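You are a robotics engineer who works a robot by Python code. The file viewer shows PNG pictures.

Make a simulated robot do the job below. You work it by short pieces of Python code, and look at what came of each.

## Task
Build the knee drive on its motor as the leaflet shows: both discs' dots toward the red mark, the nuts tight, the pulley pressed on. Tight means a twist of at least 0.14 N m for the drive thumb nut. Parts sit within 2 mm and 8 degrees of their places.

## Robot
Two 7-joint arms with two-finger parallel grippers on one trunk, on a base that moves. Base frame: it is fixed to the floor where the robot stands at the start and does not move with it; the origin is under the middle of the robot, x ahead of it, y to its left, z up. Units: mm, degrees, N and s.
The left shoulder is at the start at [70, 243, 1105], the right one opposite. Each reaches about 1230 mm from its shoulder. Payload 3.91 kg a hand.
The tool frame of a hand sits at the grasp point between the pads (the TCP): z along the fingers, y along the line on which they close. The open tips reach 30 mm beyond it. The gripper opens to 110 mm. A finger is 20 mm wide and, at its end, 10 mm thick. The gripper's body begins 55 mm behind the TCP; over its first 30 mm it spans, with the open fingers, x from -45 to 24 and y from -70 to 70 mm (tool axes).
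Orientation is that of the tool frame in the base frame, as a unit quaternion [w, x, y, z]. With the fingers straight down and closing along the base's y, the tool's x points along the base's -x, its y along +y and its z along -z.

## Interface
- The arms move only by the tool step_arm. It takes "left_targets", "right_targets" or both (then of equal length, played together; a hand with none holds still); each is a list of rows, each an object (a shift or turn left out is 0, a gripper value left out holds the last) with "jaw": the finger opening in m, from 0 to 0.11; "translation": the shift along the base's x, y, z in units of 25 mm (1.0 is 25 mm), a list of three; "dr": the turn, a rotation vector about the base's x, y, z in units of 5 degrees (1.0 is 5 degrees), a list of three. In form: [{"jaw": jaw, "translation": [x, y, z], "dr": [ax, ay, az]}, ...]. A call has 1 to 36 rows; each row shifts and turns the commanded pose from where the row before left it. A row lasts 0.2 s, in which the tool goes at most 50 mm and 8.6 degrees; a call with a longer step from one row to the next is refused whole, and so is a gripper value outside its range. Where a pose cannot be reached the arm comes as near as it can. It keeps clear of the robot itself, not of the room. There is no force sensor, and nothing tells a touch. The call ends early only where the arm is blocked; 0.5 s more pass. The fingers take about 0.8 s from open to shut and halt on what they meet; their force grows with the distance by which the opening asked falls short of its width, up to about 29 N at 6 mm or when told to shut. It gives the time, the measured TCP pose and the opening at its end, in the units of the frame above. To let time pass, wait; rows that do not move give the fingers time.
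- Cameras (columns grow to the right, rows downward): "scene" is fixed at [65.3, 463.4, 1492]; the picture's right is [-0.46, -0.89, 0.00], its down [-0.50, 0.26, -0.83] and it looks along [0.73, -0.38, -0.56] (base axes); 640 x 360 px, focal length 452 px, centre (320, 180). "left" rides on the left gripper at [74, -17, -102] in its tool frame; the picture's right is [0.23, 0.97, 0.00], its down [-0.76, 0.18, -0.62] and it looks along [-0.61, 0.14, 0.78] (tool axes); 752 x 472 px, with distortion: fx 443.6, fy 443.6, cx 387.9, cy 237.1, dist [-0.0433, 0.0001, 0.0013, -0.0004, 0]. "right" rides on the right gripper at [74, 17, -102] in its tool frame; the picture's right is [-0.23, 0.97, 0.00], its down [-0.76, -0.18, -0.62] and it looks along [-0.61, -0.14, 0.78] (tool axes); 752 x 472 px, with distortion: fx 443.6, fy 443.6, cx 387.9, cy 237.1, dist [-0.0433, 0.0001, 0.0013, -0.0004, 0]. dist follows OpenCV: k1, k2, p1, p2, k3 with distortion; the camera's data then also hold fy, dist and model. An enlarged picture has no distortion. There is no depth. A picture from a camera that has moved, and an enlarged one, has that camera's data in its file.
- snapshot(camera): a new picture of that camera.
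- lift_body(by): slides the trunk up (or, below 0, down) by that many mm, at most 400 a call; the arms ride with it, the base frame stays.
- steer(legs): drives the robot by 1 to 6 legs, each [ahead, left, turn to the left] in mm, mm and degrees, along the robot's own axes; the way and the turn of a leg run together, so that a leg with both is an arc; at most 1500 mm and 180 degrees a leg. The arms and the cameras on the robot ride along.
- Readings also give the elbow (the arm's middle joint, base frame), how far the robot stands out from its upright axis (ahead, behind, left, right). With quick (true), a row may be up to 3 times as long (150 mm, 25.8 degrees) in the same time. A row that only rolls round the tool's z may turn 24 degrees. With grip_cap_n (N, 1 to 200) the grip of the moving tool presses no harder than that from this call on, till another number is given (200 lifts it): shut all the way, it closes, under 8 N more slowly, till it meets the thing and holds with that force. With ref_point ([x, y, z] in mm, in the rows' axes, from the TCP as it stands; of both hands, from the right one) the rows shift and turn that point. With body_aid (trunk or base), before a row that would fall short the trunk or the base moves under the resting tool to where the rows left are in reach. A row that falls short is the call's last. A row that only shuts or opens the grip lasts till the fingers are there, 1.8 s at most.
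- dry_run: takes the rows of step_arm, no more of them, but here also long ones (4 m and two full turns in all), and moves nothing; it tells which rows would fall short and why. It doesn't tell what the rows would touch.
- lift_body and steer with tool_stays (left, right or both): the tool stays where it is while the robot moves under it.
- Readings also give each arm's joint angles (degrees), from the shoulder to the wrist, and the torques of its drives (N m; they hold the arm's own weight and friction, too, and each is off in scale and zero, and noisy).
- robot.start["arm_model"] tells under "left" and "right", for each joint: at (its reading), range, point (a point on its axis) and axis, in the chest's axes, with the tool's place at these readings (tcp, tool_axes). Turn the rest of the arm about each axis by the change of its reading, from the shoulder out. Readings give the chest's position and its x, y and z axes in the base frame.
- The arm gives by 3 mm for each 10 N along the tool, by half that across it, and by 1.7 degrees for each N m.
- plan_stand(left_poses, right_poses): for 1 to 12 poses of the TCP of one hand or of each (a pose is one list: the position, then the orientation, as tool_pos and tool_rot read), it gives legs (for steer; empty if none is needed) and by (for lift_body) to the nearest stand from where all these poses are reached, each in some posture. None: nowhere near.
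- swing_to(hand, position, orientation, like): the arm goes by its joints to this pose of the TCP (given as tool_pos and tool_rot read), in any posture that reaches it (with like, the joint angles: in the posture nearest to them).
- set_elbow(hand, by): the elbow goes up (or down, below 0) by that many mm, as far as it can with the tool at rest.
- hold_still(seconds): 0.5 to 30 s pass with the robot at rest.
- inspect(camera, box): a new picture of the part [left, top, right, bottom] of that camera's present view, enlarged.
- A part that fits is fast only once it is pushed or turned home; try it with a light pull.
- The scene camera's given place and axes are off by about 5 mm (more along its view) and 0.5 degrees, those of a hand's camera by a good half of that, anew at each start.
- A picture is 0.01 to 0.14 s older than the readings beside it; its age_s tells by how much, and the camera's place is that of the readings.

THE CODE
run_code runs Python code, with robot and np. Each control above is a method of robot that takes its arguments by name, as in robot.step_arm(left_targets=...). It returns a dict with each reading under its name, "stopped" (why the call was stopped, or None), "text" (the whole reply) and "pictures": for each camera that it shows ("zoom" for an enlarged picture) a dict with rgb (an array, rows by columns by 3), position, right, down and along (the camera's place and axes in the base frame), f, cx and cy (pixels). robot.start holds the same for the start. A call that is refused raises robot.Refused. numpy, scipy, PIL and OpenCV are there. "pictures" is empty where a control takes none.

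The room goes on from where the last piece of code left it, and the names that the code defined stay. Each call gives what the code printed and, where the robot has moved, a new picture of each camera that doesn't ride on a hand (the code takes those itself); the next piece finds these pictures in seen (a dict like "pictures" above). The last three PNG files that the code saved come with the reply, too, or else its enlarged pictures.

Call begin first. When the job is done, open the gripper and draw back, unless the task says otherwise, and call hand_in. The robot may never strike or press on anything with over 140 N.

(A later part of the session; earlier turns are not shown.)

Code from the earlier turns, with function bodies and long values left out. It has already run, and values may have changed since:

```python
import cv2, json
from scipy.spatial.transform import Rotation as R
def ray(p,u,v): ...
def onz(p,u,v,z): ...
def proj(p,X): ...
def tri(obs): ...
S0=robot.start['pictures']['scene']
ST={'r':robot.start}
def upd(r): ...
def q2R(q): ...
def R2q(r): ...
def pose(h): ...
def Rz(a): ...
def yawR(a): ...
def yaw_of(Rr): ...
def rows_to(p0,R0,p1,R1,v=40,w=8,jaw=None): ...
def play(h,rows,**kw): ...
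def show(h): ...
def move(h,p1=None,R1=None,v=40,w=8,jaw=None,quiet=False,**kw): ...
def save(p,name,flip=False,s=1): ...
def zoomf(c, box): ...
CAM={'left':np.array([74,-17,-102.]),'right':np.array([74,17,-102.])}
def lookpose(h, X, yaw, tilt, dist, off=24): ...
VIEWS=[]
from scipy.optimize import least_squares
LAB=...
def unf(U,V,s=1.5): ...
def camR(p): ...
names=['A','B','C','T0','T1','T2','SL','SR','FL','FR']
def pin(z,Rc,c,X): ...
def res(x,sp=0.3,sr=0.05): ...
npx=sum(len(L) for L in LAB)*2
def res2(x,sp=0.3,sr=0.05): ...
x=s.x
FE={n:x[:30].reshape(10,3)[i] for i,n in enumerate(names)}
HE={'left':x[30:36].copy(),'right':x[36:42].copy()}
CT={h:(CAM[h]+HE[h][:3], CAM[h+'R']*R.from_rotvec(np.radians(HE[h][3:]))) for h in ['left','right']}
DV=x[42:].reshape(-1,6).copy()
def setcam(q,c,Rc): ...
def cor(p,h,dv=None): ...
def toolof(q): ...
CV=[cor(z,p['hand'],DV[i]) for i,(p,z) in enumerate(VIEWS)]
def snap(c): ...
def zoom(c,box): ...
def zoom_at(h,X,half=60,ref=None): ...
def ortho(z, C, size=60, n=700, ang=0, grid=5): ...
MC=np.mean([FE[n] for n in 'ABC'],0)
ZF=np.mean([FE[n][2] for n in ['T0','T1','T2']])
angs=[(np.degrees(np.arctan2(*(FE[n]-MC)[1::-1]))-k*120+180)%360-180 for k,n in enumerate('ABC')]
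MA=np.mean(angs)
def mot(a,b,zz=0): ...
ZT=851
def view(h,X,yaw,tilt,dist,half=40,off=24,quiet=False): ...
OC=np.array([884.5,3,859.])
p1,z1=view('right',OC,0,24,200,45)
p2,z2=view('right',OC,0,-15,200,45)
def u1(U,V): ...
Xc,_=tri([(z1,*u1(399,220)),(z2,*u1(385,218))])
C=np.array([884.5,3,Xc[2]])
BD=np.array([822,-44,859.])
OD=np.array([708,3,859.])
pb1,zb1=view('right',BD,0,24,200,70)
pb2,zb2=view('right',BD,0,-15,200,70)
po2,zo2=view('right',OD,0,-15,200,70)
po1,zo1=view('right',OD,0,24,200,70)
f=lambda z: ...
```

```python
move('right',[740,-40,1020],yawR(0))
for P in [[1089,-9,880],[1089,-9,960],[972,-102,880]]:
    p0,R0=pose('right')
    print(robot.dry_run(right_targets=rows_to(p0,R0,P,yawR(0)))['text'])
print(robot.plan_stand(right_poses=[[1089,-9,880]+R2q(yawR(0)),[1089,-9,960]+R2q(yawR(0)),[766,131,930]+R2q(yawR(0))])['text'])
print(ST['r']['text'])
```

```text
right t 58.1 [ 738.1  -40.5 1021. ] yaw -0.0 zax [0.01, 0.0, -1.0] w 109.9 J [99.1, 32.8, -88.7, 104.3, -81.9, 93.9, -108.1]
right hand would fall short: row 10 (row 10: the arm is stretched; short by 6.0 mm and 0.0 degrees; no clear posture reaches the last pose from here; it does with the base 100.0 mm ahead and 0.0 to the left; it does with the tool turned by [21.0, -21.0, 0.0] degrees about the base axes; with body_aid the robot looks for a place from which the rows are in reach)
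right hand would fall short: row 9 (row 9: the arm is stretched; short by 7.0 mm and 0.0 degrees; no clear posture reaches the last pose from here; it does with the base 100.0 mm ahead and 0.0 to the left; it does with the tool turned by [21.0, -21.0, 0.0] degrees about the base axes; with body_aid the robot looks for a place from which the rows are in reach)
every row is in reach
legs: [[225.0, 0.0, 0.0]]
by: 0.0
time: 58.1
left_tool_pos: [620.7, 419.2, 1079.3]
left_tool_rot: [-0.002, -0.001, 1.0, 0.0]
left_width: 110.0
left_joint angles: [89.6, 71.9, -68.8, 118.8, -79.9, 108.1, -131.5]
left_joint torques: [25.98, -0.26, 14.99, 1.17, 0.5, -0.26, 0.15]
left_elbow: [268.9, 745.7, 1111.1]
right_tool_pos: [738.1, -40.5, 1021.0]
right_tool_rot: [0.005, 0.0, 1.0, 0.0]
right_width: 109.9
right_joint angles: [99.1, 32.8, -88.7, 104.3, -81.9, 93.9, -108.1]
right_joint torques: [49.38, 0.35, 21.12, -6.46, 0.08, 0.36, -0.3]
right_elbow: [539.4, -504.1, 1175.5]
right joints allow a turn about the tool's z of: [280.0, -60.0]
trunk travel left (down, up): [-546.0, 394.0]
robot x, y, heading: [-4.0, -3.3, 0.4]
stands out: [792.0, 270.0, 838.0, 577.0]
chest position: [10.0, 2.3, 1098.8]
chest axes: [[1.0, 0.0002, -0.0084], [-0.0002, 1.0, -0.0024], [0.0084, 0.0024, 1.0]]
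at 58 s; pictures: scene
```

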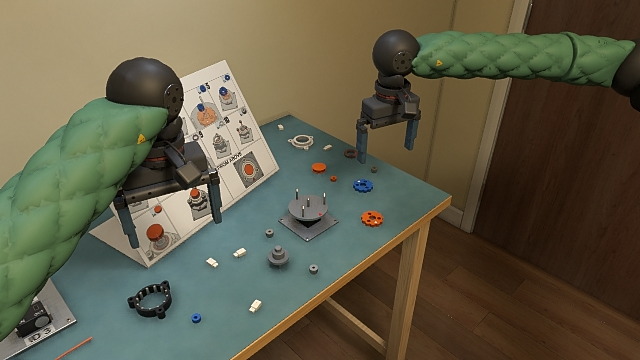

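```python
r=upd(robot.steer(legs=[[110,0,0]],tool_stays='both')); print(r['text'])
```

```text
time: 60.9
left_tool_pos: [618.2, 419.5, 1077.5]
left_tool_rot: [-0.002, -0.001, 1.0, 0.0]
left_width: 110.0
left_joint angles: [88.7, 81.1, -65.2, 131.5, -74.2, 107.5, -127.2]
left_joint torques: [17.48, 1.45, 12.98, -0.71, 0.4, -0.38, 0.35]
left_elbow: [294.4, 771.6, 1113.5]
right_tool_pos: [739.0, -42.0, 1021.7]
right_tool_rot: [0.004, 0.0, 1.0, -0.001]
right_width: 109.9
right_joint angles: [99.8, 36.2, -87.4, 118.6, -79.9, 93.4, -97.1]
right_joint torques: [44.28, 0.16, 19.91, -6.58, -0.02, 0.49, -0.41]
right_elbow: [632.0, -530.2, 1180.6]
trunk travel left (down, up): [-545.0, 395.0]
robot x, y, heading: [106.6, 0.4, 0.2]
stands out: [677.0, 270.0, 862.0, 607.0]
chest position: [116.1, 2.4, 1100.1]
chest axes: [[1.0, -0.0002, -0.0075], [0.0002, 1.0, -0.0025], [0.0075, 0.0025, 1.0]]
at 61 s; pictures: scene
```

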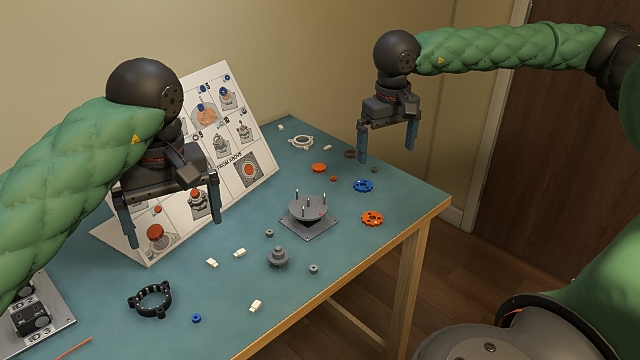

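```python
from scipy.ndimage import gaussian_filter1d, map_coordinates, gaussian_filter
def circ(C,r,n=48,a0=0,a1=360):
    a=np.radians(np.linspace(a0,a1,n,endpoint=(a1-a0)%360!=0)); N=np.stack([np.cos(a),np.sin(a),0*a],1)
    return np.asarray(C,float)+r*N,N
def seg(A,B,n=8,m=0.12):
    A=np.asarray(A,float);B=np.asarray(B,float);t=np.linspace(m,1-m,n)[:,None]; d=(B-A)/np.linalg.norm(B-A)
    nn=np.cross(d,[0,0,1.]); nn/=np.linalg.norm(nn)
    return A+t*(B-A),np.tile(nn,(n,1))
def cat(*L): return np.vstack([l[0] for l in L]),np.vstack([l[1] for l in L])
def imf(z):
    if '_f' not in z: z['_f']=gaussian_filter(np.asarray(z['rgb']).astype(np.float32),(0.8,0.8,0))
    return z['_f']
def edges(z,P,N,rng,minS=2.0):
    im=imf(z); H,W=im.shape[:2]
    uv=proj(z,P); T=np.cross(N,[0,0,1.]); T[np.linalg.norm(T,axis=1)<1e-6]=[1,0,0]
    vert=np.abs(N[:,2])>5  # unused
    t=proj(z,P+0.05*T)-uv; t/=np.linalg.norm(t,axis=1)[:,None]
    n=np.stack([t[:,1],-t[:,0]],1); dn=proj(z,P+0.05*N)-uv; n*=np.sign((n*dn).sum(1))[:,None]
    sc=z['f']/np.median((P-z['position'])@z['along']); Rp=max(2.5,rng*sc)
    s=np.arange(-Rp,Rp+.01,0.25)
    col=0
    for o in (-1,0,1):
        Q=uv[:,None]+s[None,:,None]*n[:,None]+o*t[:,None]
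        col=col+np.stack([map_coordinates(im[...,c],[Q[...,1],Q[...,0]],order=1,mode='nearest') for c in range(3)],-1)/3
    g=np.linalg.norm(gaussian_filter1d(col,3,axis=1,order=1,mode='nearest'),axis=2)*4
    k=np.argmax(g*(1-0.4*(s/Rp)**2),1)
    for _ in range(4):
        i=np.arange(len(k)); kk=np.clip(k,1,len(s)-2)
        k=np.where(g[i,kk+1]>g[i,kk],kk+1,np.where(g[i,kk-1]>g[i,kk],kk-1,kk))
    st=g[np.arange(len(k)),k]
    E=uv+s[k][:,None]*n
    ok=(k>1)&(k<len(s)-2)&(st>minS)&(uv[:,0]>Rp)&(uv[:,0]<W-1-Rp)&(uv[:,1]>Rp)&(uv[:,1]<H-1-Rp)
    return E,n,ok,sc
def fit(model,x0,prior,rngs=(1.5,0.7,0.35),minS=2.0,verbose=True):
    # model(x) -> list of (z,P,N); prior: sigmas about x0
    x=np.array(x0,float); x0=x.copy(); prior=np.array(prior,float)
    for rng in rngs:
        D=[edges(z,P,N,rng,minS) for z,P,N in model(x)]
        def f(xx,rob=True):
            o=[(((proj(z,P)-E)*n).sum(1)/sc)[ok] for (z,P,N),(E,n,ok,sc) in zip(model(xx),D)]
            o=np.concatenate(o)
            if not rob: return o
            c=max(rng/5,0.06); o=np.sign(o)*c*np.sqrt(np.log1p((o/c)**2))/0.08
            return np.concatenate([o,(xx-x0)/prior])
        s=least_squares(f,x,method='lm',diff_step=None); x=s.x
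    o=f(x,False); tot=sum(len(d[2]) for d in D)
    info=dict(n=len(o),tot=tot,inl=int((np.abs(o)<0.12).sum()),med=float(np.median(np.abs(o))))
    try: info['sd']=np.sqrt(np.diag(np.linalg.inv(s.jac.T@s.jac)))
    except: pass
    if verbose: print('fit',x,'inl %d/%d/%d med %.3f'%(info['inl'],info['n'],tot,info['med']))
    return x,info
def draw(z,sets,flip=True,s=1.5,gain=1.0):
    im=np.clip(np.asarray(z['rgb']).astype(float)*gain,0,255).astype(np.uint8); im=cv2.resize(im,None,fx=s,fy=s,interpolation=cv2.INTER_CUBIC)
    cols=[(0,255,0),(255,0,255),(0,255,255),(255,255,0),(255,255,255)]
    for k,P in enumerate(sets):
        for u,v in (proj(z,P)+.5)*s-.5:
            if abs(u)<5000 and abs(v)<5000: cv2.circle(im,(int(u*16),int(v*16)),14,cols[k%5],-1,cv2.LINE_AA,4)
    return im[::-1,::-1] if (flip and z['hand']!='scene') else im
# motor shapes
m=lambda x:[(z,*circ(mot(x[0],x[1],x[2]),x[3],90)) for z in CV]
fit(m,[0,0,0,42],[1,1,1,3],(2,1,.4))
m=lambda x:[(z,*cat(*[circ(FE[n]+[0,0,x[0]],x[1],16) for n in 'ABC'])) for z in CV]
fit(m,[0,1.5],[1,1],(.4,.3))
m=lambda x:[(z,*cat(*[circ(FE[n]+[0,0,x[0]],x[1],16) for n in ['SL','SR','FL','FR'] if n in L])) for z,L in zip(CV,LAB)]
fit(m,[0,3.2],[1,1],(.6,.3))
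for n in names: print(n,Rz(-MA).apply(FE[n]-mot(0,0)))
for U,V,k in [(350,628,1),(825,594,1),(766,122,1),(342,162,1)]: print(Rz(-MA).apply(onz(CV[k],*unf(U,V),856.4)-mot(0,0)))
```

```text
fit [ 0.02  0.05 -0.01 42.89] inl 746/997/1080 med 0.066
fit [0.08 1.46] inl 406/574/576 med 0.062
fit [-0.42  3.27] inl 225/470/496 med 0.130
A [35.89 -0.02 29.82]
B [-17.96  31.07  29.92]
C [-17.93 -31.06  29.76]
T0 [-31.58   0.02   0.02]
T1 [-40.88   4.88  -0.01]
T2 [-40.86  -4.84  -0.01]
SL [-41.89  41.97 -37.98]
SR [-41.85 -41.82 -38.21]
FL [ 41.78  41.84 -37.72]
FR [ 41.83 -41.79 -38.11]
[-47.13  47.08 -38.09]
[-47.21 -46.89 -38.09]
[ 47.25 -47.18 -38.09]
[ 47.12  46.6  -38.09]
at 61 s; pictures: none, as the robot has not moved
```

```python
MOD=dict(A=(36,0,30),B=(-18,31.177,30),C=(-18,-31.177,30),T0=(-31.68,0,0),T1=(-41,4.88,0),T2=(-41,-4.88,0),SL=(-42,42,-38.1),SR=(-42,-42,-38.1),FL=(42,42,-38.1),FR=(42,-42,-38.1))
def res3(x,sp=0.35,sr=0.05):
    X=x[:3]+Rz(x[3]).apply(np.array([MOD[n] for n in names],float)); he=x[4:16].reshape(2,6); dv=x[16:].reshape(-1,6); out=[]
    for i,((p,z),L) in enumerate(zip(VIEWS,LAB)):
        h=p['hand'];k=0 if h=='left' else 1
        Rr=camR(z)*CAM[h+'R'].inv(); P=z['position']-Rr.apply(CAM[h])
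        P=P+dv[i,:3]; Rr=R.from_rotvec(np.radians(dv[i,3:]))*Rr
        c=P+Rr.apply(CAM[h]+he[k,:3]); Rc=Rr*CAM[h+'R']*R.from_rotvec(np.radians(he[k,3:]))
        idx=[names.index(n) for n in L]
        out.append(((pin(z,Rc,c,X[idx])-np.array([unf(*L[n]) for n in L]))/0.4).ravel())
    out+= [dv[:,:3].ravel()/sp,dv[:,3:].ravel()/sr,he[:,:3].ravel()/3,he[:,3:].ravel()/0.4]
    return np.concatenate(out)
s=least_squares(res3,np.concatenate([[766.5,131.8,894.5,16.74],np.zeros(12+72)])); x=s.x
print('rms px',np.sqrt(np.mean(s.fun[:npx]**2))*.4); print(x[:4]); print(x[4:16].reshape(2,6)); print(np.sqrt(np.diag(np.linalg.inv(s.jac.T@s.jac)))[:16])
MC=x[:3].copy();ZF=x[2];MA=x[3];HE={'left':x[4:10].copy(),'right':x[10:16].copy()};DV=x[16:].reshape(-1,6).copy()
CT={h:(CAM[h]+HE[h][:3], CAM[h+'R']*R.from_rotvec(np.radians(HE[h][3:]))) for h in ['left','right']}
CV=[cor(z,p['hand'],DV[i]) for i,(p,z) in enumerate(VIEWS)]
print(CT['left'][0],CT['right'][0])
def jaw(h,w,**kw):
    r=upd(robot.step_arm(**{h+'_targets':[{'jaw':w/1000}]},**kw)); print(h,'width',r[h+'_width']); return r[h+'_width']
FT={}
def tipview(h,half=60,y=0):
    p=snap(h);P,Rr=toolof(p); z=zoom_at(h,P+Rr.apply([0,y,24]),half,p); z['w']=ST['r'][h+'_width']; return z
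for h in ['right','left']:
    FT[h]=[tipview(h,60,-55),tipview(h,60,55)]
    jaw(h,20); upd(robot.hold_still(seconds=0.5)); FT[h].append(tipview(h))
def tipmodel(z):
    P,Rr=toolof(z); w=z['w']/2
    return [P+Rr.apply(np.array([[xx,s*w,zz] for s in (-1,1) for xx,zz in [(10,30),(-10,30),(0,30),(10,20),(10,10),(10,0),(-10,20),(-10,10),(-10,0)]]))]
for k,h in enumerate(['right','left']):
    save(np.vstack([np.hstack([draw(z,tipmodel(z),s=1,gain=1.6) for z in FT[h][:2]]),np.hstack([draw(FT[h][2],tipmodel(FT[h][2]),s=1,gain=1.6)]*2)]),'ab'[k]+'.png')
```

```text
rms px 0.30532633261114756
[766.54 131.81 894.58  16.77]
[[ 1.16  3.15 -0.75 -0.1  -0.12 -0.13]
 [ 1.9  -0.41  2.73 -0.15 -0.06 -0.21]]
[0.12 0.12 0.44 0.1  0.2  0.25 0.46 0.04 0.07 0.08 0.2  0.24 0.46 0.04 0.07 0.08]
[  74.76  -13.89 -103.3 ] [  75.3    16.5  -100.33]
right width 20.4
left width 20.3
at 64 s; pictures: scene, a.png, b.png
```

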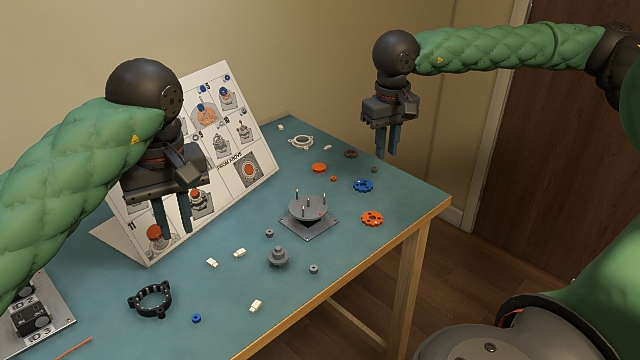

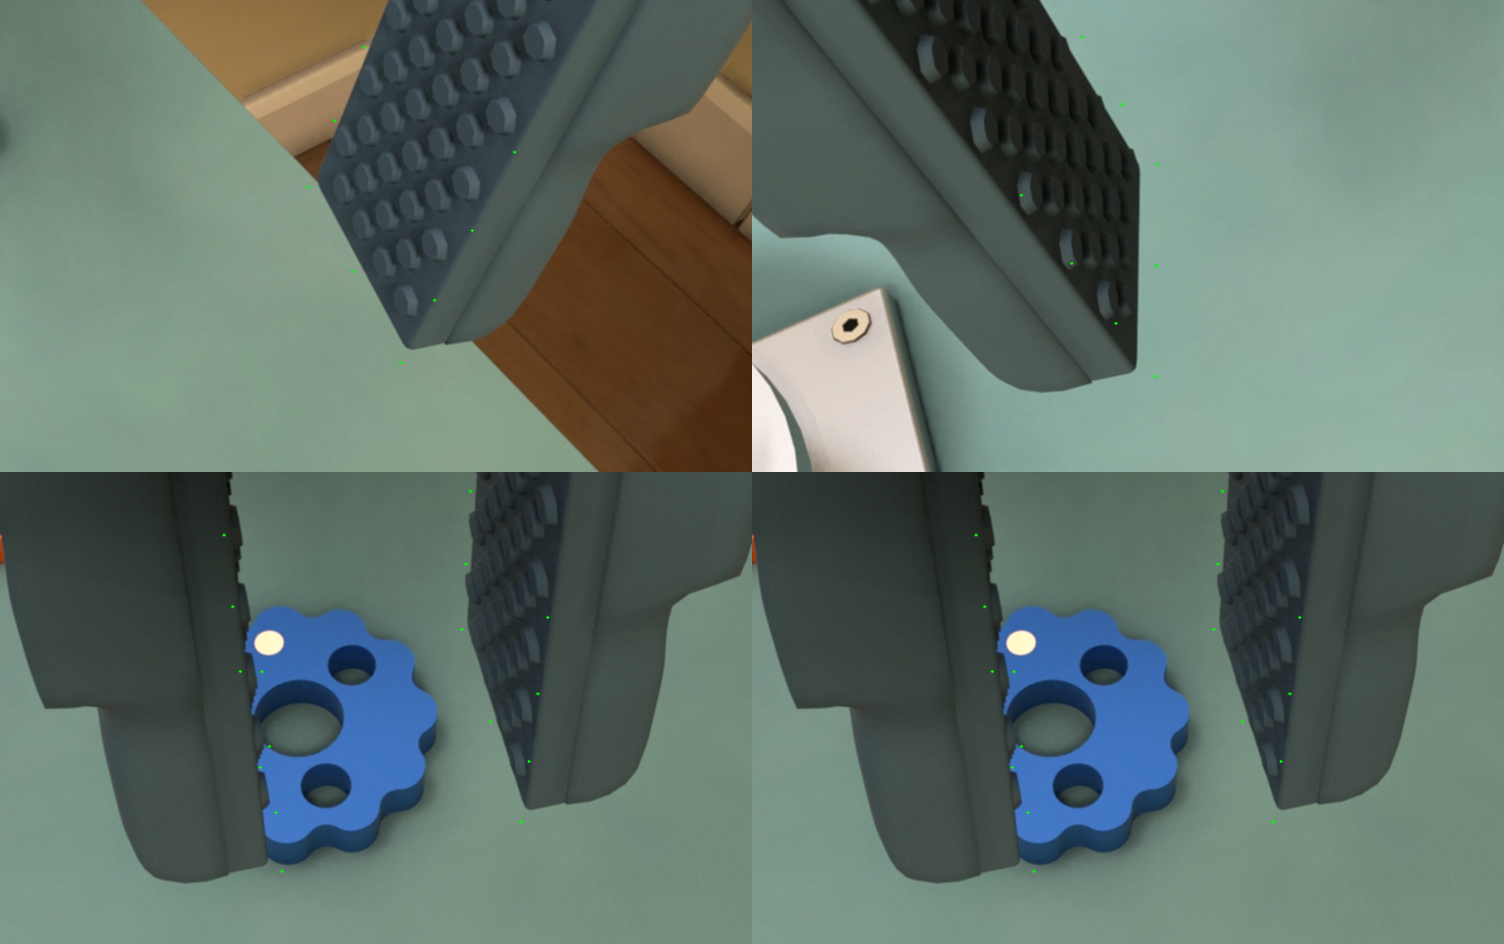

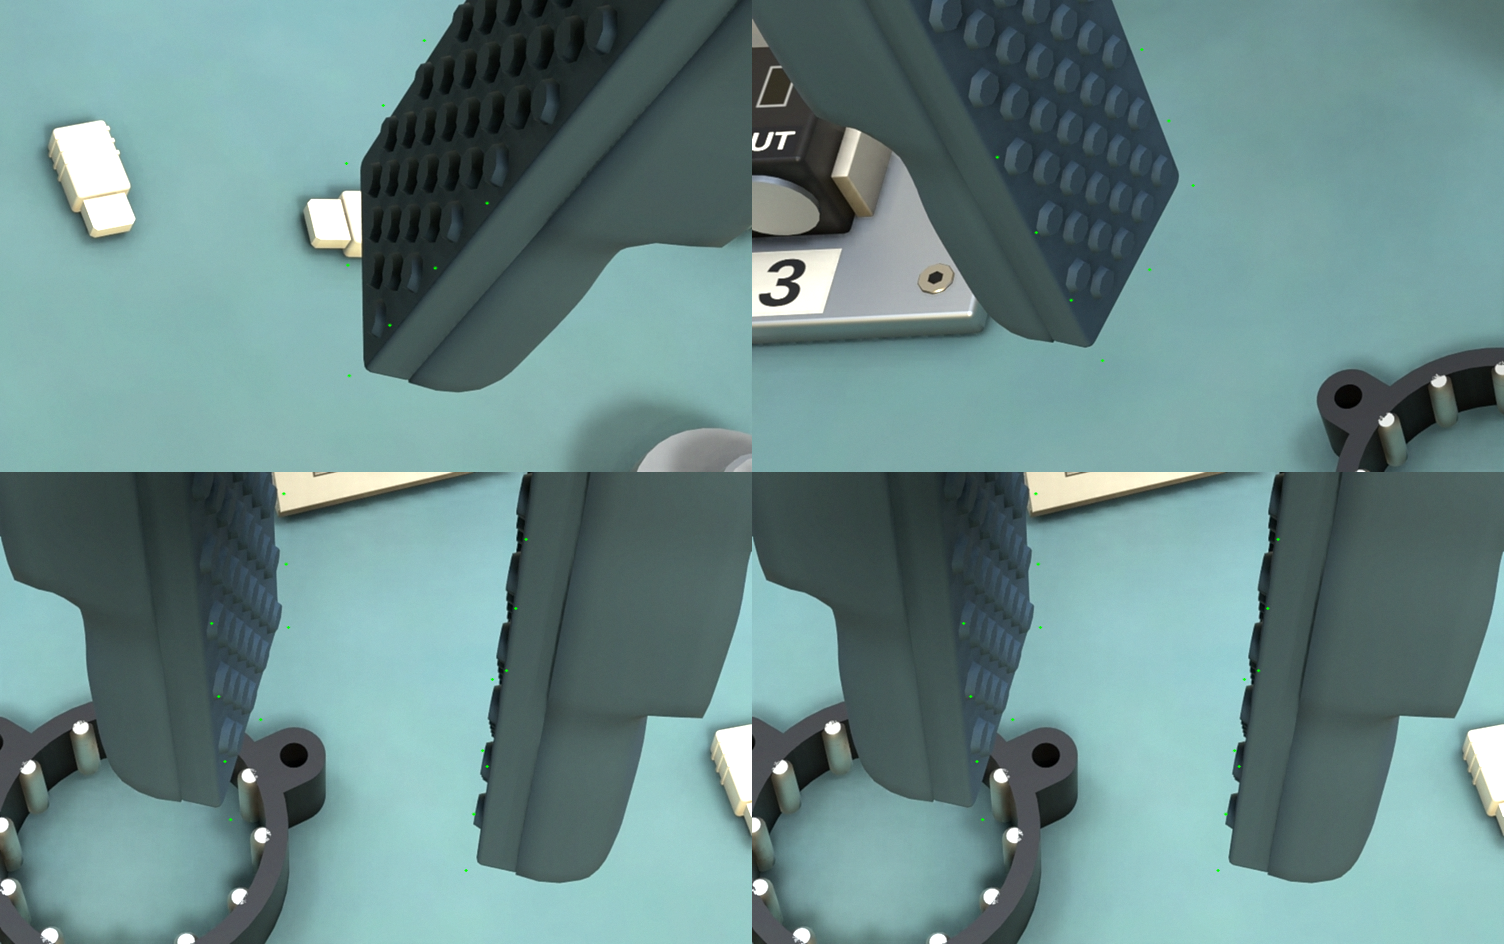

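```python
def motor_edges(studs=True,plate=True):
    L=[circ(mot(0,0,0),43,100)]
    T=[mot(*MOD[n]) for n in ['T0','T1','T2']]
    L+=[seg(T[i],T[(i+1)%3],10) for i in range(3)]
    if studs: L+=[circ(mot(*MOD[n]),1.47,10) for n in 'ABC']
    if plate: L+=[circ(mot(*MOD[n]),1.15,8) for n in ['SL','SR','FL','FR']]
    return cat(*L)
def shifted(z,d):
    # the world seems moved by d (translation mm, rotation deg about the motor) -> move the camera inversely
    q={k:v for k,v in z.items()}; Rr=R.from_rotvec(np.radians(d[3:6])); c=z['position']
    setcam(q,c-np.asarray(d[:3]),Rr*camR(z)); return q
def locate(zs,studs=True,plate=True,rngs=(2.0,1.0,0.4),verbose=True,extra=None):
    one=isinstance(zs,dict); zs=[zs] if one else zs
    for z in zs: imf(z)
    P,N=motor_edges(studs,plate)
    if extra is not None: P,N=cat((P,N),extra)
    d,info=fit(lambda d:[(shifted(z,d),P,N) for z in zs],np.zeros(6),[1.5,1.5,1.5,.07,.07,.15],rngs,verbose=verbose)
    out=[shifted(z,d) for z in zs]
    return (out[0] if one else out),d
for i in [0,1,3,6,9]:
    q,d=locate(CV[i])
def disc_prof(a,Rm,e,k2=0,k3=0):
    return Rm+e*np.cos(11*a)+k2*np.cos(22*a)+k3*np.cos(33*a)
DP=dict(Rm=22.3,e=1.4,k2=-.2,k3=0,rb=7.8,rh=4.2,Rh=14,rd=2.5,Rd=16.5)
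def disc_local(D=None,n=132,parts='obhd'):
    # dot along -x; a lobe along +x
    D=D or DP; L=[]
    if 'o' in parts:
        a=np.linspace(0,2*np.pi,n,endpoint=False); f=lambda a:np.stack([np.cos(a),np.sin(a),0*a],1)*disc_prof(a,D['Rm'],D['e'],D['k2'],D['k3'])[:,None]
        P=f(a);T=f(a+1e-4)-P;N=np.cross(T,[0,0,1.]);N/=np.linalg.norm(N,axis=1)[:,None]; L.append((P,N))
    if 'b' in parts: L.append(circ([0,0,0],D['rb'],36))
    if 'h' in parts: L+=[circ(Rz(120*k).apply([D['Rh'],0,0]),D['rh'],20) for k in range(3)]
    if 'd' in parts: L.append(circ([-D['Rd'],0,0],D['rd'],16))
    return cat(*L)
def place(PN,x):
    Rr=Rz(x[3])
    if len(x)>=6: Rr=R.from_rotvec(np.radians([x[4],x[5],0]))*Rr
    return Rr.apply(PN[0])+x[:3],Rr.apply(PN[1])
for nm,za,zb,ca,da,cb,db in [('blue',zb1,zb2,(393,210),(351,87),(386,222),(343,133)),('orange',zo1,zo2,(378,235),(390,371),(374,239),(390,349))]:
    Cc,e1=tri([(za,*u1(*ca)),(zb,*u1(*cb))]); Dd,e2=tri([(za,*u1(*da)),(zb,*u1(*db))]); print(nm,Cc,Dd,e1,e2)
    zt_=(Cc[2]+Dd[2])/2
    c=onz(za,*u1(*ca),zt_); d=onz(za,*u1(*da),zt_); a0=np.degrees(np.arctan2(*(c-d)[1::-1]))
    keys=list(DP)
    def mdl(x): return [(za,*place(disc_local(dict(zip(keys,x[3:]))),np.array([x[0],x[1],zt_,x[2]])))]
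    xx,_=fit(mdl,[c[0],c[1],a0]+[DP[k] for k in keys],[1,1,3]+[1]*9,(1,.6,.3))
    save(draw(za,[mdl(xx)[0][1]]),nm[0]+'.png')
    print(dict(zip(keys,np.round(xx[3:],2))))
```

```text
fit [-0.09  0.3   0.01  0.03  0.03  0.1 ] inl 154/177/192 med 0.048
fit [-0.19  0.18  0.24  0.04  0.04  0.03] inl 153/178/192 med 0.011
fit [-0.51  0.19 -0.15 -0.03  0.07  0.13] inl 154/173/192 med 0.007
fit [-0.17  0.09  0.13  0.    0.04 -0.  ] inl 149/169/192 med 0.041
fit [-0.46  0.28  0.09  0.07  0.08 -0.01] inl 160/173/192 med 0.010
blue [824.58 -46.52 857.36] [841.55 -44.29 857.27] [0.59, 0.59] [0.61, 0.61]
fit [ 824.65  -47.1  -172.44   22.47    0.      1.09   -0.      7.97    4.35   14.52    2.64   17.03] inl 156/189/244 med 0.005
{'Rm': np.float64(22.47), 'e': np.float64(0.0), 'k2': np.float64(1.09), 'k3': np.float64(-0.0), 'rb': np.float64(7.97), 'rh': np.float64(4.35), 'Rh': np.float64(14.52), 'rd': np.float64(2.64), 'Rd': np.float64(17.03)}
orange [707.62   2.92 858.41] [690.73   4.78 858.66] [0.24, 0.24] [0.17, 0.17]
fit [707.67   2.67  -6.37  22.51   0.     1.1   -0.01   7.96   4.35  14.55   2.63  17.06] inl 156/189/244 med 0.003
{'Rm': np.float64(22.51), 'e': np.float64(0.0), 'k2': np.float64(1.1), 'k3': np.float64(-0.01), 'rb': np.float64(7.96), 'rh': np.float64(4.35), 'Rh': np.float64(14.55), 'rd': np.float64(2.63), 'Rd': np.float64(17.06)}
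at 64 s; pictures: b.png, o.png
```

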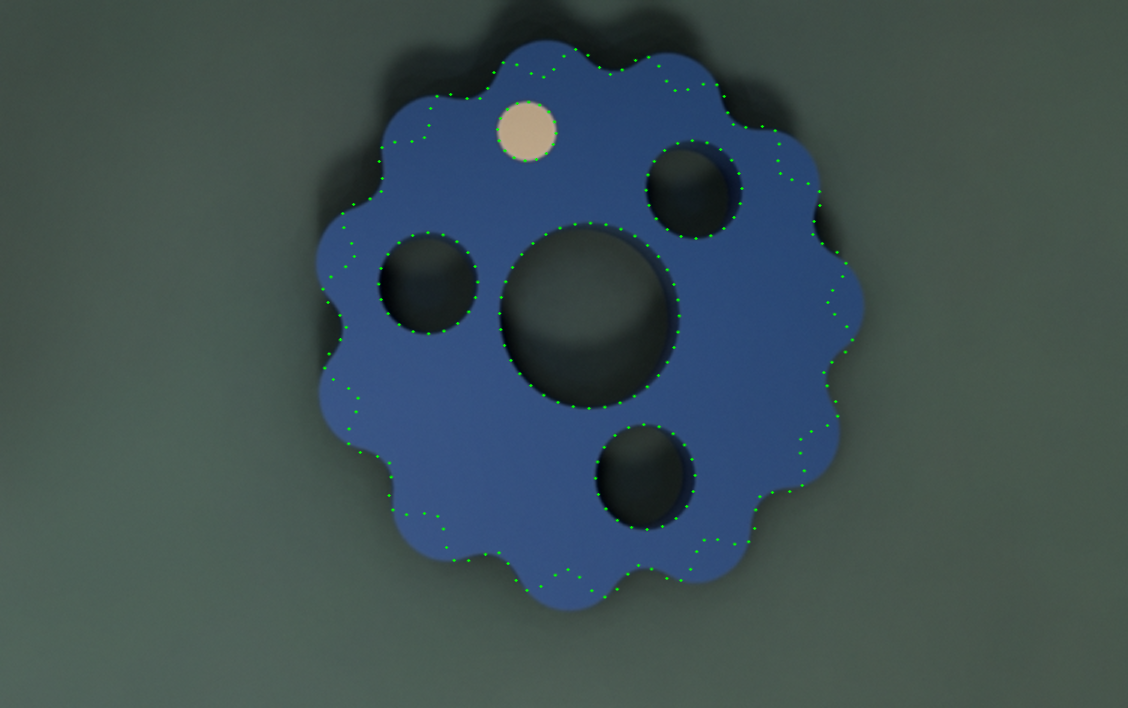

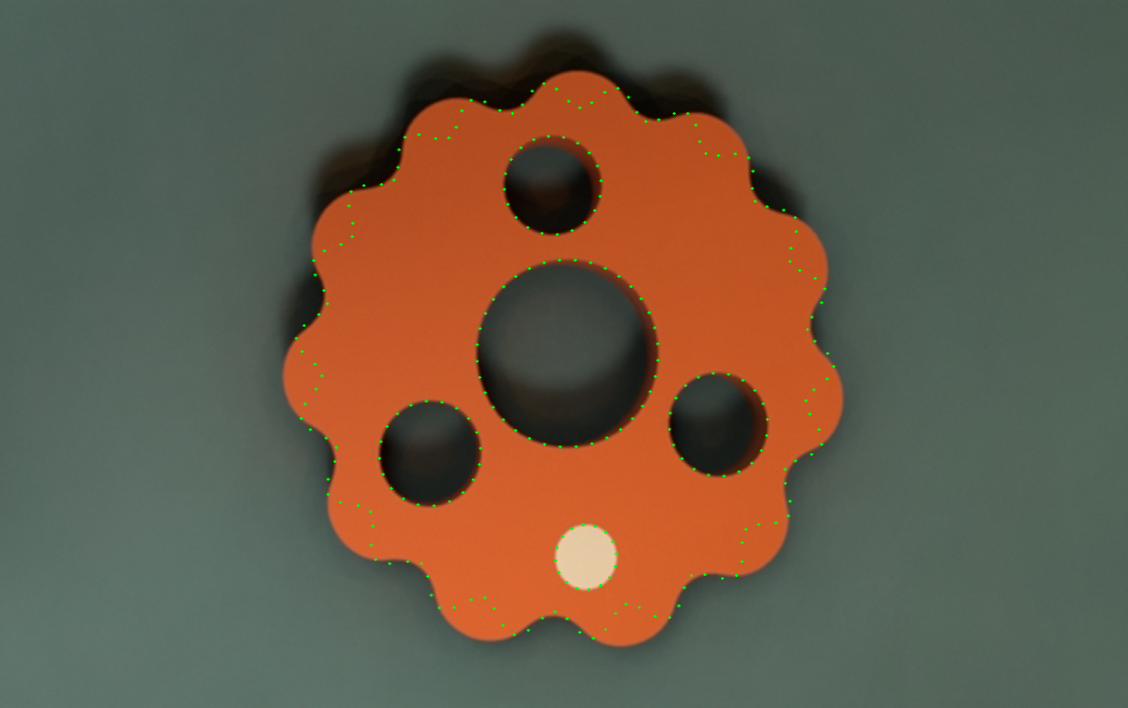

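```python
def disc_local(D,n=132,parts='obhd'):
    L=[]
    if 'o' in parts:
        a=np.linspace(0,2*np.pi,n,endpoint=False); f=lambda a:np.stack([np.cos(a),np.sin(a),0*a],1)*disc_prof(a-np.radians(D['ph']),D['Rm'],D['e'],D['k2'],D['k3'])[:,None]
        P=f(a);T=f(a+1e-4)-P;N=np.cross(T,[0,0,1.]);N/=np.linalg.norm(N,axis=1)[:,None]; L.append((P,N))
    if 'b' in parts: L.append(circ([0,0,0],D['rb'],36))
    if 'h' in parts: L+=[circ(Rz(120*k).apply([D['Rh'],0,0]),D['rh'],20) for k in range(3)]
    if 'd' in parts: L.append(circ([-D['Rd'],0,0],D['rd'],16))
    return cat(*L)
DISC={}
for nm,za,x0_,zt_,ph in [('blue',zb1,[824.65,-47.1,-172.44],857.9,8.2),('orange',zo1,[707.67,2.67,-6.37],858.4,-8.2)]:
    D0=dict(Rm=23,e=1.4,k2=-.2,k3=0,rb=7.95,rh=4.35,Rh=14.5,rd=2.6,Rd=17,ph=ph); keys=list(D0)
    def mdl(x): return [(za,*place(disc_local(dict(zip(keys,x[3:]))),np.array([x[0],x[1],zt_,x[2]])))]
    xx,_=fit(mdl,x0_+[D0[k] for k in keys],[1,1,3]+[1]*10,(1,.6,.3)); DISC[nm]=dict(zip(keys,map(float,xx[3:])))
    print(np.round(xx,3).tolist())
    ZZ=dict(blue=zb2,orange=zo2)[nm]
    x2,_=fit(lambda x:[(ZZ,*place(disc_local(DISC[nm]),x))],[xx[0],xx[1]+(1.2 if nm=='blue' else .5),zt_-(.6 if nm=='blue' else 0),xx[2]],[1,1,1,1],(1,.6,.3))
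    P,N=place(disc_local(DISC[nm],parts='o'),x2); vis=((ZZ['position']-P)[:,:2]*N[:,:2]).sum(1)/np.linalg.norm((ZZ['position']-P)[:,:2],axis=1)>.8
    vis&=((P-x2[:3])@(ZZ['position']-x2[:3])*[1][0]>0)
    x3,_=fit(lambda x:[(ZZ,P[vis]-[0,0,x[0]],N[vis])],[7.5],[2],(1,.4))
jaw('right',30)
move('right',[740,60,1000],yawR(-20))
move('right',mot(0,0,65),yawR(-30))
def where(h,**kw):
    p=snap(h); z=zoom_at(h,mot(0,0,0),150,p); q,d=locate(z,verbose=False,**kw); return q,toolof(q),toolof(z)
q,(P0,R0_),(Pc,_)=where('right'); print('cam',P0-mot(0,0),'pic',Pc-mot(0,0),'read',pose('right')[0]-mot(0,0))
save(draw(q,[motor_edges()[0]]),'a.png')
for dd in [(0.3,0,0),(0.3,0,0),(-.3,0,0),(-.3,0,0),(0,.3,0),(0,.3,0),(0,-.3,0),(0,-.3,0),(0,0,-5),(0,0,-5),(0,0,10),(0,0,0)]:
    play('right',[{'translation':(np.array(dd)/25).tolist()}])
    q,(P1,R1_),(Pc,_)=where('right'); print(dd,'step',P1-P0,'cam',P1-mot(0,0),'pic',Pc-mot(0,0),'read',pose('right')[0]-mot(0,0),np.degrees((R1_*yawR(-30).inv()).as_rotvec())); P0=P1
```

```text
fit [ 824.64  -47.03 -172.45   23.25    1.53   -0.18   -0.05    7.94    4.34   14.48    2.63   16.98    8.18] inl 244/244/244 med 0.003
[824.635, -47.033, -172.446, 23.254, 1.527, -0.176, -0.05, 7.941, 4.339, 14.477, 2.631, 16.981, 8.183]
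fit [ 825.25  -45.98  856.74 -172.41] inl 244/244/244 med 0.001
fit [7.94] inl 22/22/22 med 0.029
fit [707.68   2.66  -6.37  23.39   1.54  -0.19  -0.05   7.96   4.35  14.56   2.63  17.08  -8.17] inl 244/244/244 med 0.004
[707.677, 2.661, -6.367, 23.39, 1.536, -0.186, -0.047, 7.963, 4.348, 14.558, 2.628, 17.076, -8.173]
fit [708.28   3.1  857.91  -6.27] inl 243/244/244 med 0.033
fit [7.99] inl 23/23/23 med 0.029
right width 30.5
right t 65.5 [ 740.1   58.6 1001.2] yaw -20.1 zax [0.001, -0.004, -1.0] w 30.5 J [99.1, 25.6, -89.4, 113.3, -81.2, 90.9, -72.2]
right t 66.5 [767.9 131.8 957.4] yaw -29.7 zax [-0.002, -0.001, -1.0] w 30.5 J [96.7, 17.4, -91.8, 105.3, -84.1, 88.4, -62.7]
cam [ 2.2   0.34 63.68] pic [ 2.83  0.68 63.46] read [ 1.36 -0.01 62.82]
(0.3, 0, 0) step [-0.37 -0.71  0.62] cam [ 1.82 -0.37 64.3 ] pic [ 2.23  0.11 63.72] read [ 1.26 -0.41 63.32] [0.04 0.1  0.26]
(0.3, 0, 0) step [ 0.2   0.5  -0.19] cam [ 2.03  0.13 64.1 ] pic [ 2.36  0.61 63.53] read [ 1.36  0.09 63.22] [0.05 0.06 0.33]
(-0.3, 0, 0) step [-0.06 -0.26  0.12] cam [ 1.97 -0.13 64.22] pic [ 2.37  0.34 63.62] read [ 1.36 -0.11 63.32] [0.05 0.08 0.32]
(-0.3, 0, 0) step [-0.63 -0.32 -0.45] cam [ 1.34 -0.44 63.76] pic [ 2.54 -0.98 63.96] read [ 1.06 -0.51 63.92] [0.02 0.12 0.29]
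(0, 0.3, 0) step [ 0.13 -0.31 -0.17] cam [ 1.47 -0.75 63.59] pic [ 2.62 -0.98 63.95] read [ 1.16 -0.51 63.92] [0.08 0.18 0.21]
(0, 0.3, 0) step [-0.15  0.17  0.08] cam [ 1.32 -0.58 63.67] pic [ 2.62 -0.99 63.95] read [ 1.16 -0.51 63.92] [0.04 0.13 0.27]
(0, -0.3, 0) step [ 0.09 -0.12 -0.12] cam [ 1.41 -0.7  63.55] pic [ 2.62 -0.99 63.95] read [ 1.06 -0.51 63.92] [0.07 0.13 0.21]
(0, -0.3, 0) step [-0.08  0.17  0.14] cam [ 1.33 -0.53 63.7 ] pic [ 2.52 -0.99 63.95] read [ 1.06 -0.51 63.92] [0.02 0.17 0.25]
(0, 0, -5) step [-0.09  0.68 -4.21] cam [ 1.24  0.16 59.48] pic [ 1.94  0.07 58.68] read [-0.04  1.09 58.42] [0.04 0.09 0.34]
(0, 0, -5) step [-0.8  -0.33 -4.34] cam [ 0.44 -0.17 55.15] pic [ 1.14 -0.31 54.58] read [-0.34  0.59 54.62] [0.01 0.05 0.32]
(0, 0, 10) step [-0.05 -0.02  9.  ] cam [ 0.39 -0.2  64.14] pic [ 1.18  0.37 63.85] read [ 0.26  0.59 63.72] [0.   0.12 0.31]
(0, 0, 0) step [ 0.39 -0.06  0.56] cam [ 0.78 -0.25 64.7 ] pic [ 1.1   0.29 64.15] read [ 0.26  0.49 64.12] [0.   0.13 0.32]
at 71 s; pictures: scene, a.png
```

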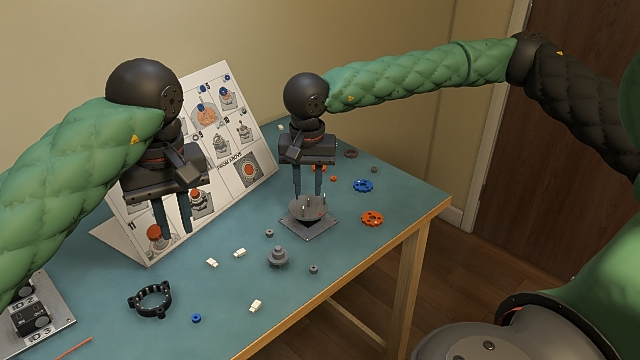

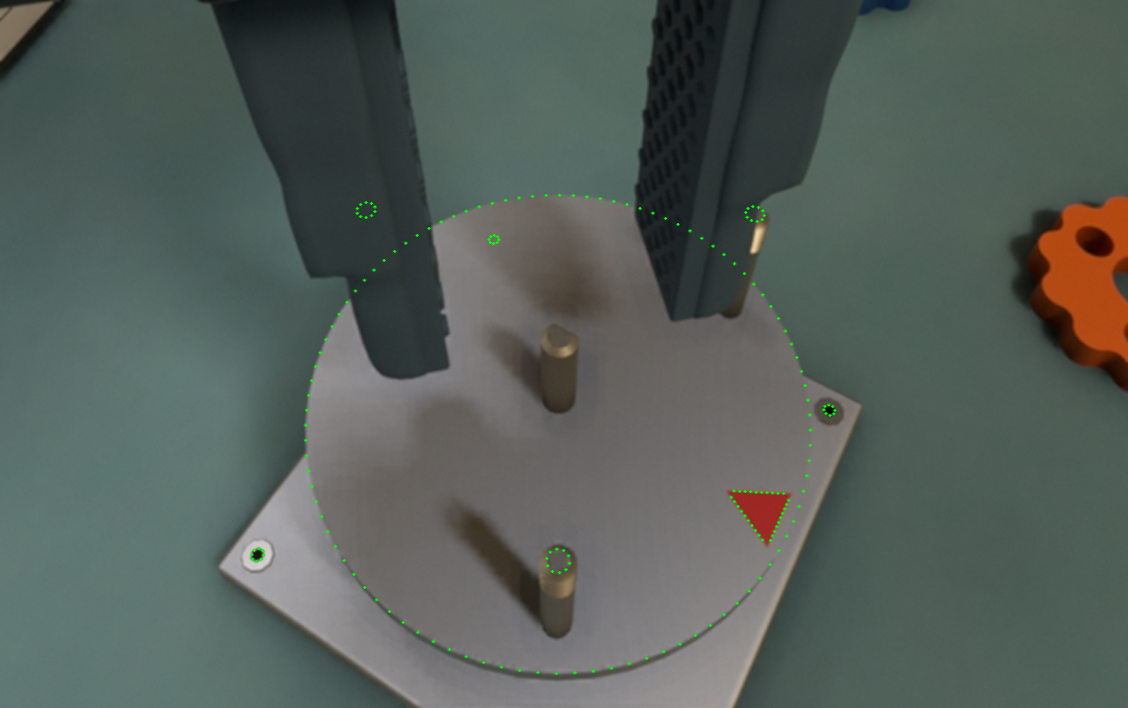

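```python
import inspect as _i
_edges0=edges
def edges(z,P,N,rng,minS=2.0):
    im=imf(z); H,W=im.shape[:2]
    uv=proj(z,P); T=np.cross(N,[0,0,1.])
    if P.shape[0] and isinstance(N,np.ndarray) and (np.abs(N[:,2])>1e-9).any():
        v=np.abs(N[:,2])>5; T[v]=[0,0,1.]; N=N.copy(); N[v,2]=0   # N z>5 flags a vertical silhouette line
    t=proj(z,P+0.05*T)-uv; t/=np.linalg.norm(t,axis=1)[:,None]
    n=np.stack([t[:,1],-t[:,0]],1); dn=proj(z,P+0.05*N)-uv; n*=np.where((n*dn).sum(1)<0,-1,1)[:,None]
    sc=z['f']/np.median((P-z['position'])@z['along']); Rp=max(2.5,rng*sc)
    s=np.arange(-Rp-2,Rp+2.01,0.25)
    col=0
    for o in (-1.5,0,1.5):
        Q=uv[:,None]+s[None,:,None]*n[:,None]+o*t[:,None]
        col=col+np.stack([map_coordinates(im[...,c],[Q[...,1],Q[...,0]],order=1,mode='nearest') for c in range(3)],-1)/3
    g=np.linalg.norm(gaussian_filter1d(col,3,axis=1,order=1,mode='nearest'),axis=2)*4
    pk=np.zeros_like(g,bool); pk[:,1:-1]=(g[:,1:-1]>=g[:,2:])&(g[:,1:-1]>g[:,:-2]); pk&=(np.abs(s)<=Rp)
    sco=g*(1-0.4*(s/Rp)**2)*pk; k=np.clip(np.argmax(sco,1),1,len(s)-2); i=np.arange(len(k))
    a,b,c=g[i,k-1],g[i,k],g[i,k+1]; off=np.clip(0.5*(a-c)/np.minimum(a-2*b+c,-1e-9),-.5,.5)
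    E=uv+(s[k]+.25*off)[:,None]*n
    ok=pk[i,k]&(b>minS)&(uv[:,0]>Rp)&(uv[:,0]<W-1-Rp)&(uv[:,1]>Rp)&(uv[:,1]<H-1-Rp)
    return E,n,ok,sc
ZT=850.2
def cam_local(sgn=1,ro=7.6,parts='ohf',rh=3.2,fl=2.2,e=1.5):
    # origin = hole centre, +x = normal of the flat; outer centre at sgn*e
    L=[]
    if 'o' in parts: L.append(circ([sgn*e,0,0],ro,60))
    if 'h' in parts: L.append(circ([0,0,0],rh,24,55,305))
    if 'f' in parts: L.append(seg([fl,-2.2,0],[fl,2.2,0],14))
    return cat(*L)
z1c=dict(z1)
xx,_=fit(lambda x:[(z1,*place(cam_local(1,x[3],rh=x[4],fl=x[5],e=x[6]),np.array([x[0],x[1],858.5,x[2]])))],[883,3,3.7,7.6,3.2,2.2,1.5],[1,1,3,1,1,1,1],(1,.5,.3)); print(np.round(xx,3).tolist())
move('right',[800,60,1000],yawR(-10),jaw=36)
move('right',[884.5,3.5,915],yawR(3.7))
P,Rr=lookpose('left',mot(0,0,20),-58,-40,330); print(P)
p0,R0=pose('left'); print(robot.dry_run(left_targets=rows_to(p0,R0,P,Rr))['text'])
p=snap('right'); z=zoom_at('right',[884.5,3.5,858],45,p); save(z,'a.png',True); save(p,'b.png',True)
```

```text
fit [882.94   2.85   3.96   7.67   3.24   2.27   1.51] inl 98/98/98 med 0.009
[882.936, 2.851, 3.961, 7.668, 3.242, 2.267, 1.511]
right t 72.2 [ 801.4   61.1 1000.3] yaw -10.0 zax [-0.003, 0.006, -1.0] w 36.2 J [97.7, 24.3, -88.9, 105.5, -82.2, 91.7, -88.6]
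right t 73.4 [884.6   2.6 913.8] yaw 3.3 zax [0.004, 0.0, -1.0] w 36.2 J [92.6, 27.5, -92.6, 98.5, -88.5, 88.0, -112.5]
[ 664.09  270.18 1030.23]
left hand would fall short: row 9 (row 9: joint 7 at its end (1 is at the shoulder); short by 17.0 mm and 7.0 degrees; another posture of the arm reaches the last pose; with body_aid the robot looks for a place from which the rows are in reach)
at 73 s; pictures: scene, a.png, b.png
```

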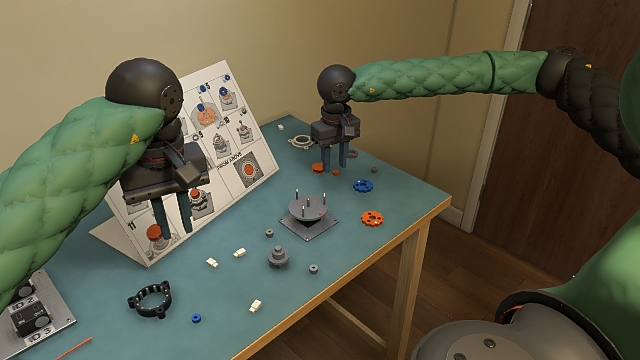

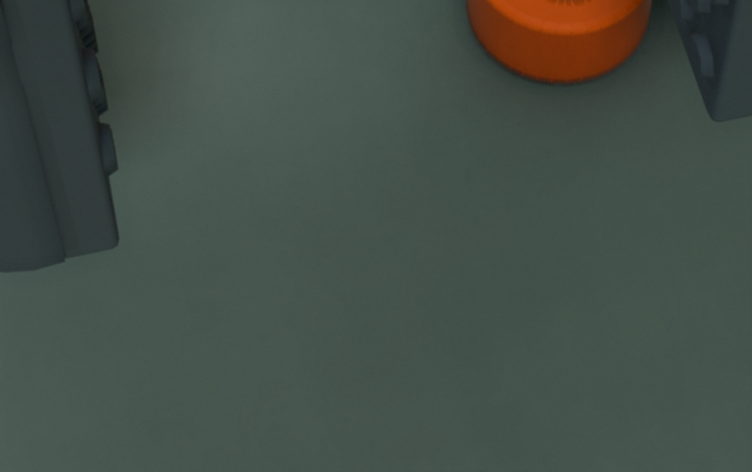

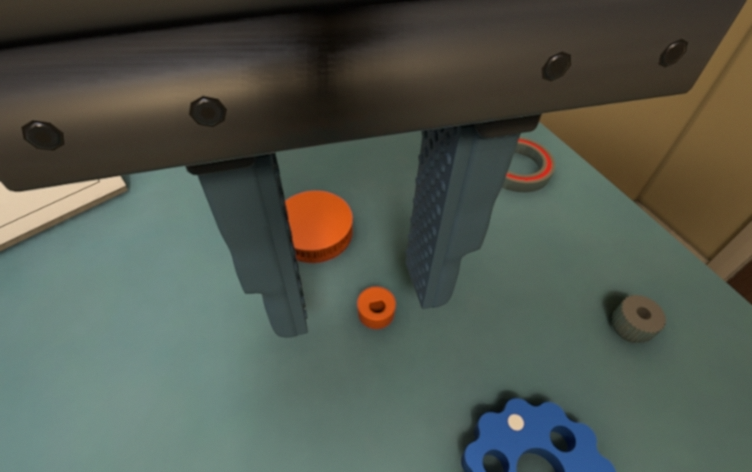

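```python
print(p['age_s'],z['age_s'],p['position'],z['position'],toolof(p)[0])
print(751-proj(p,[841.5,-44.5,858])[0,0],471-proj(p,[841.5,-44.5,858])[0,1], onz(p,*u1(516,422),858), onz(p,*u1(377,302),858))
upd(robot.hold_still(seconds=0.5)); show('right')
p=snap('right'); z=zoom_at('right',[884.5,3.5,858],45,p); save(z,'a.png',True); save(p,'b.png',True)
print(p['age_s'],z['age_s'],p['position'],z['position'],toolof(p)[0])
```

```text
0.102 0.075 [ 807.24   14.38 1014.16] [ 807.04   14.48 1014.36] [883.71   2.33 914.08]
515.7888921434051 421.7489242833208 [841.41 -44.54 858.  ] [895.56  -6.56 858.  ]
right t 74.2 [882.6   2.8 916.7] yaw 3.3 zax [0.002, -0.002, -1.0] w 36.2 J [92.7, 27.6, -92.5, 98.6, -88.4, 88.1, -112.5]
0.092 0.092 [ 805.94   15.28 1015.06] [ 805.94   15.28 1015.06] [882.31   3.1  914.92]
at 74 s; pictures: scene, a.png, b.png
```

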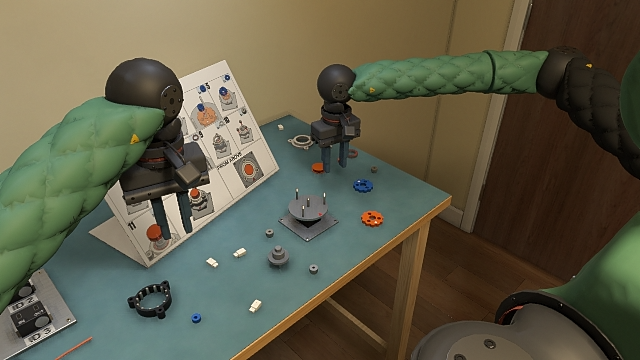

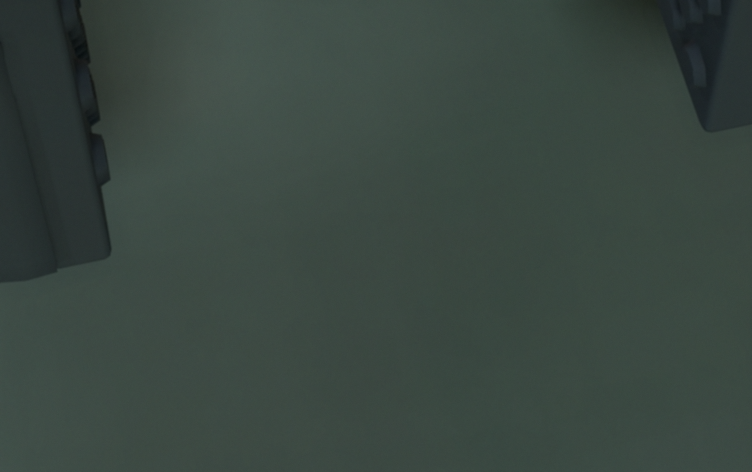

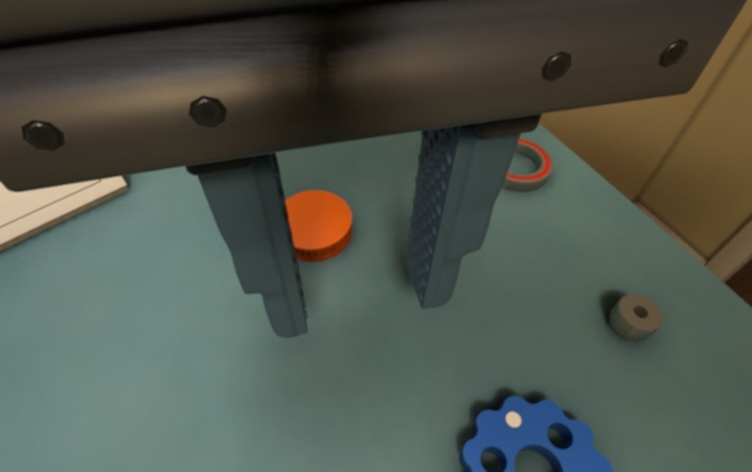

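```python
move('right',[884.5,3.5,970],yawR(3.7),jaw=70)
p=snap('right'); save(p,'a.png',True)
upd(robot.hold_still(seconds=1.5))
p2=snap('right'); save(p2,'b.png',True)
save(zoom_at('scene',[900,-20,858],40),'c.png')
```

```text
right t 75.2 [885.6   3.7 968.4] yaw 3.9 zax [-0.002, -0.002, -1.0] w 70.0 J [95.3, 27.3, -90.4, 97.7, -85.5, 91.2, -113.4]
at 77 s; pictures: scene, a.png, b.png, c.png
```

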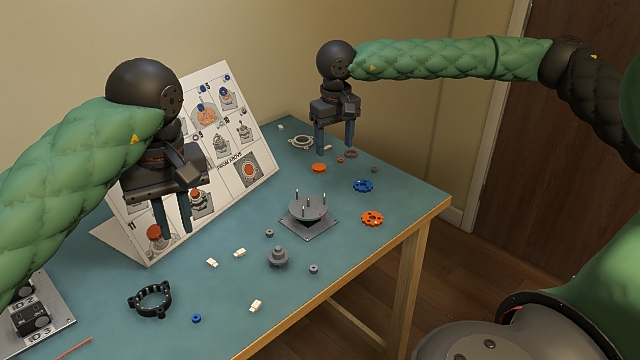

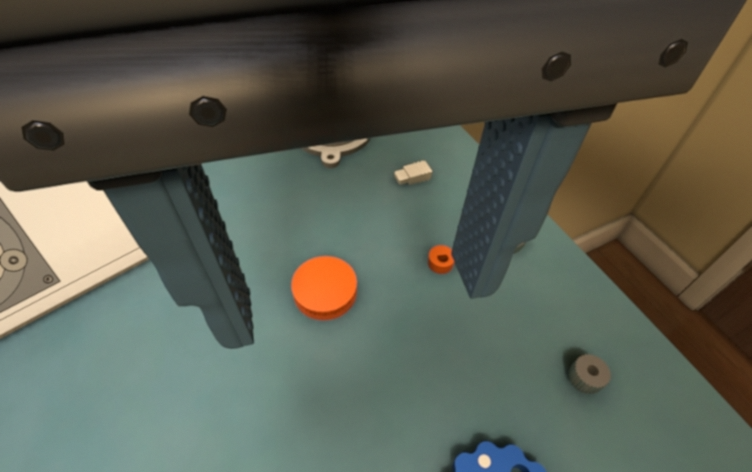

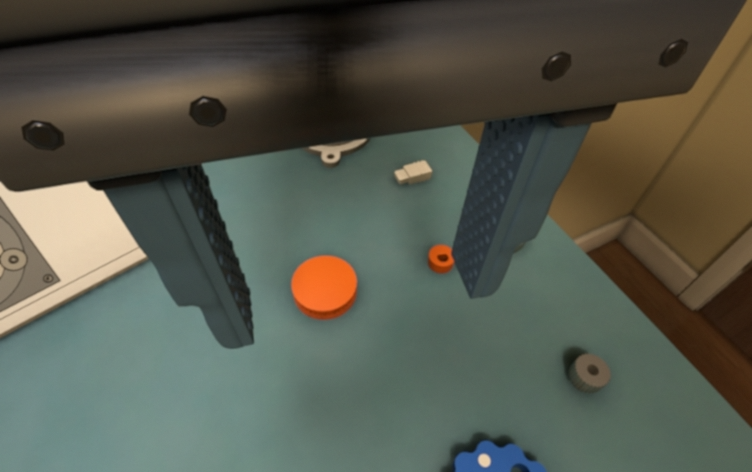

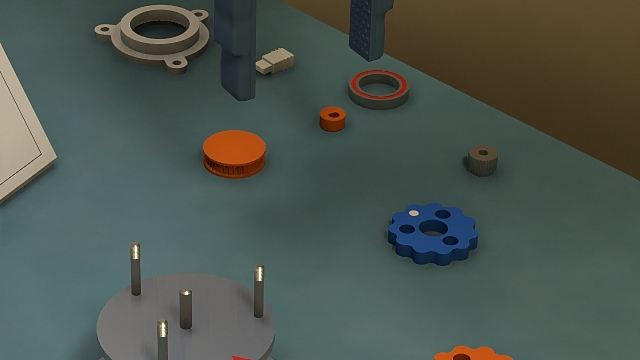

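```python
OC=onz(p2,*u1(441,255),858.3); print(OC)
p1,z1=view('right',OC,0,20,200,45)
upd(robot.hold_still(seconds=0.5)); p1=snap('right'); z1=zoom_at('right',OC,45,p1)
save(ortho(z1,OC,30,600,0,2),'a.png'); save(p1,'b.png',True)
```

```text
[953.13 -55.41 858.3 ]
right t 78.4 [976.5 -55.1 934.3] yaw 0.1 zax [-0.339, 0.002, -0.941] w 70.0 J [91.2, 23.5, -90.2, 74.6, -73.5, 102.4, -127.3]
at 79 s; pictures: scene, a.png, b.png
```

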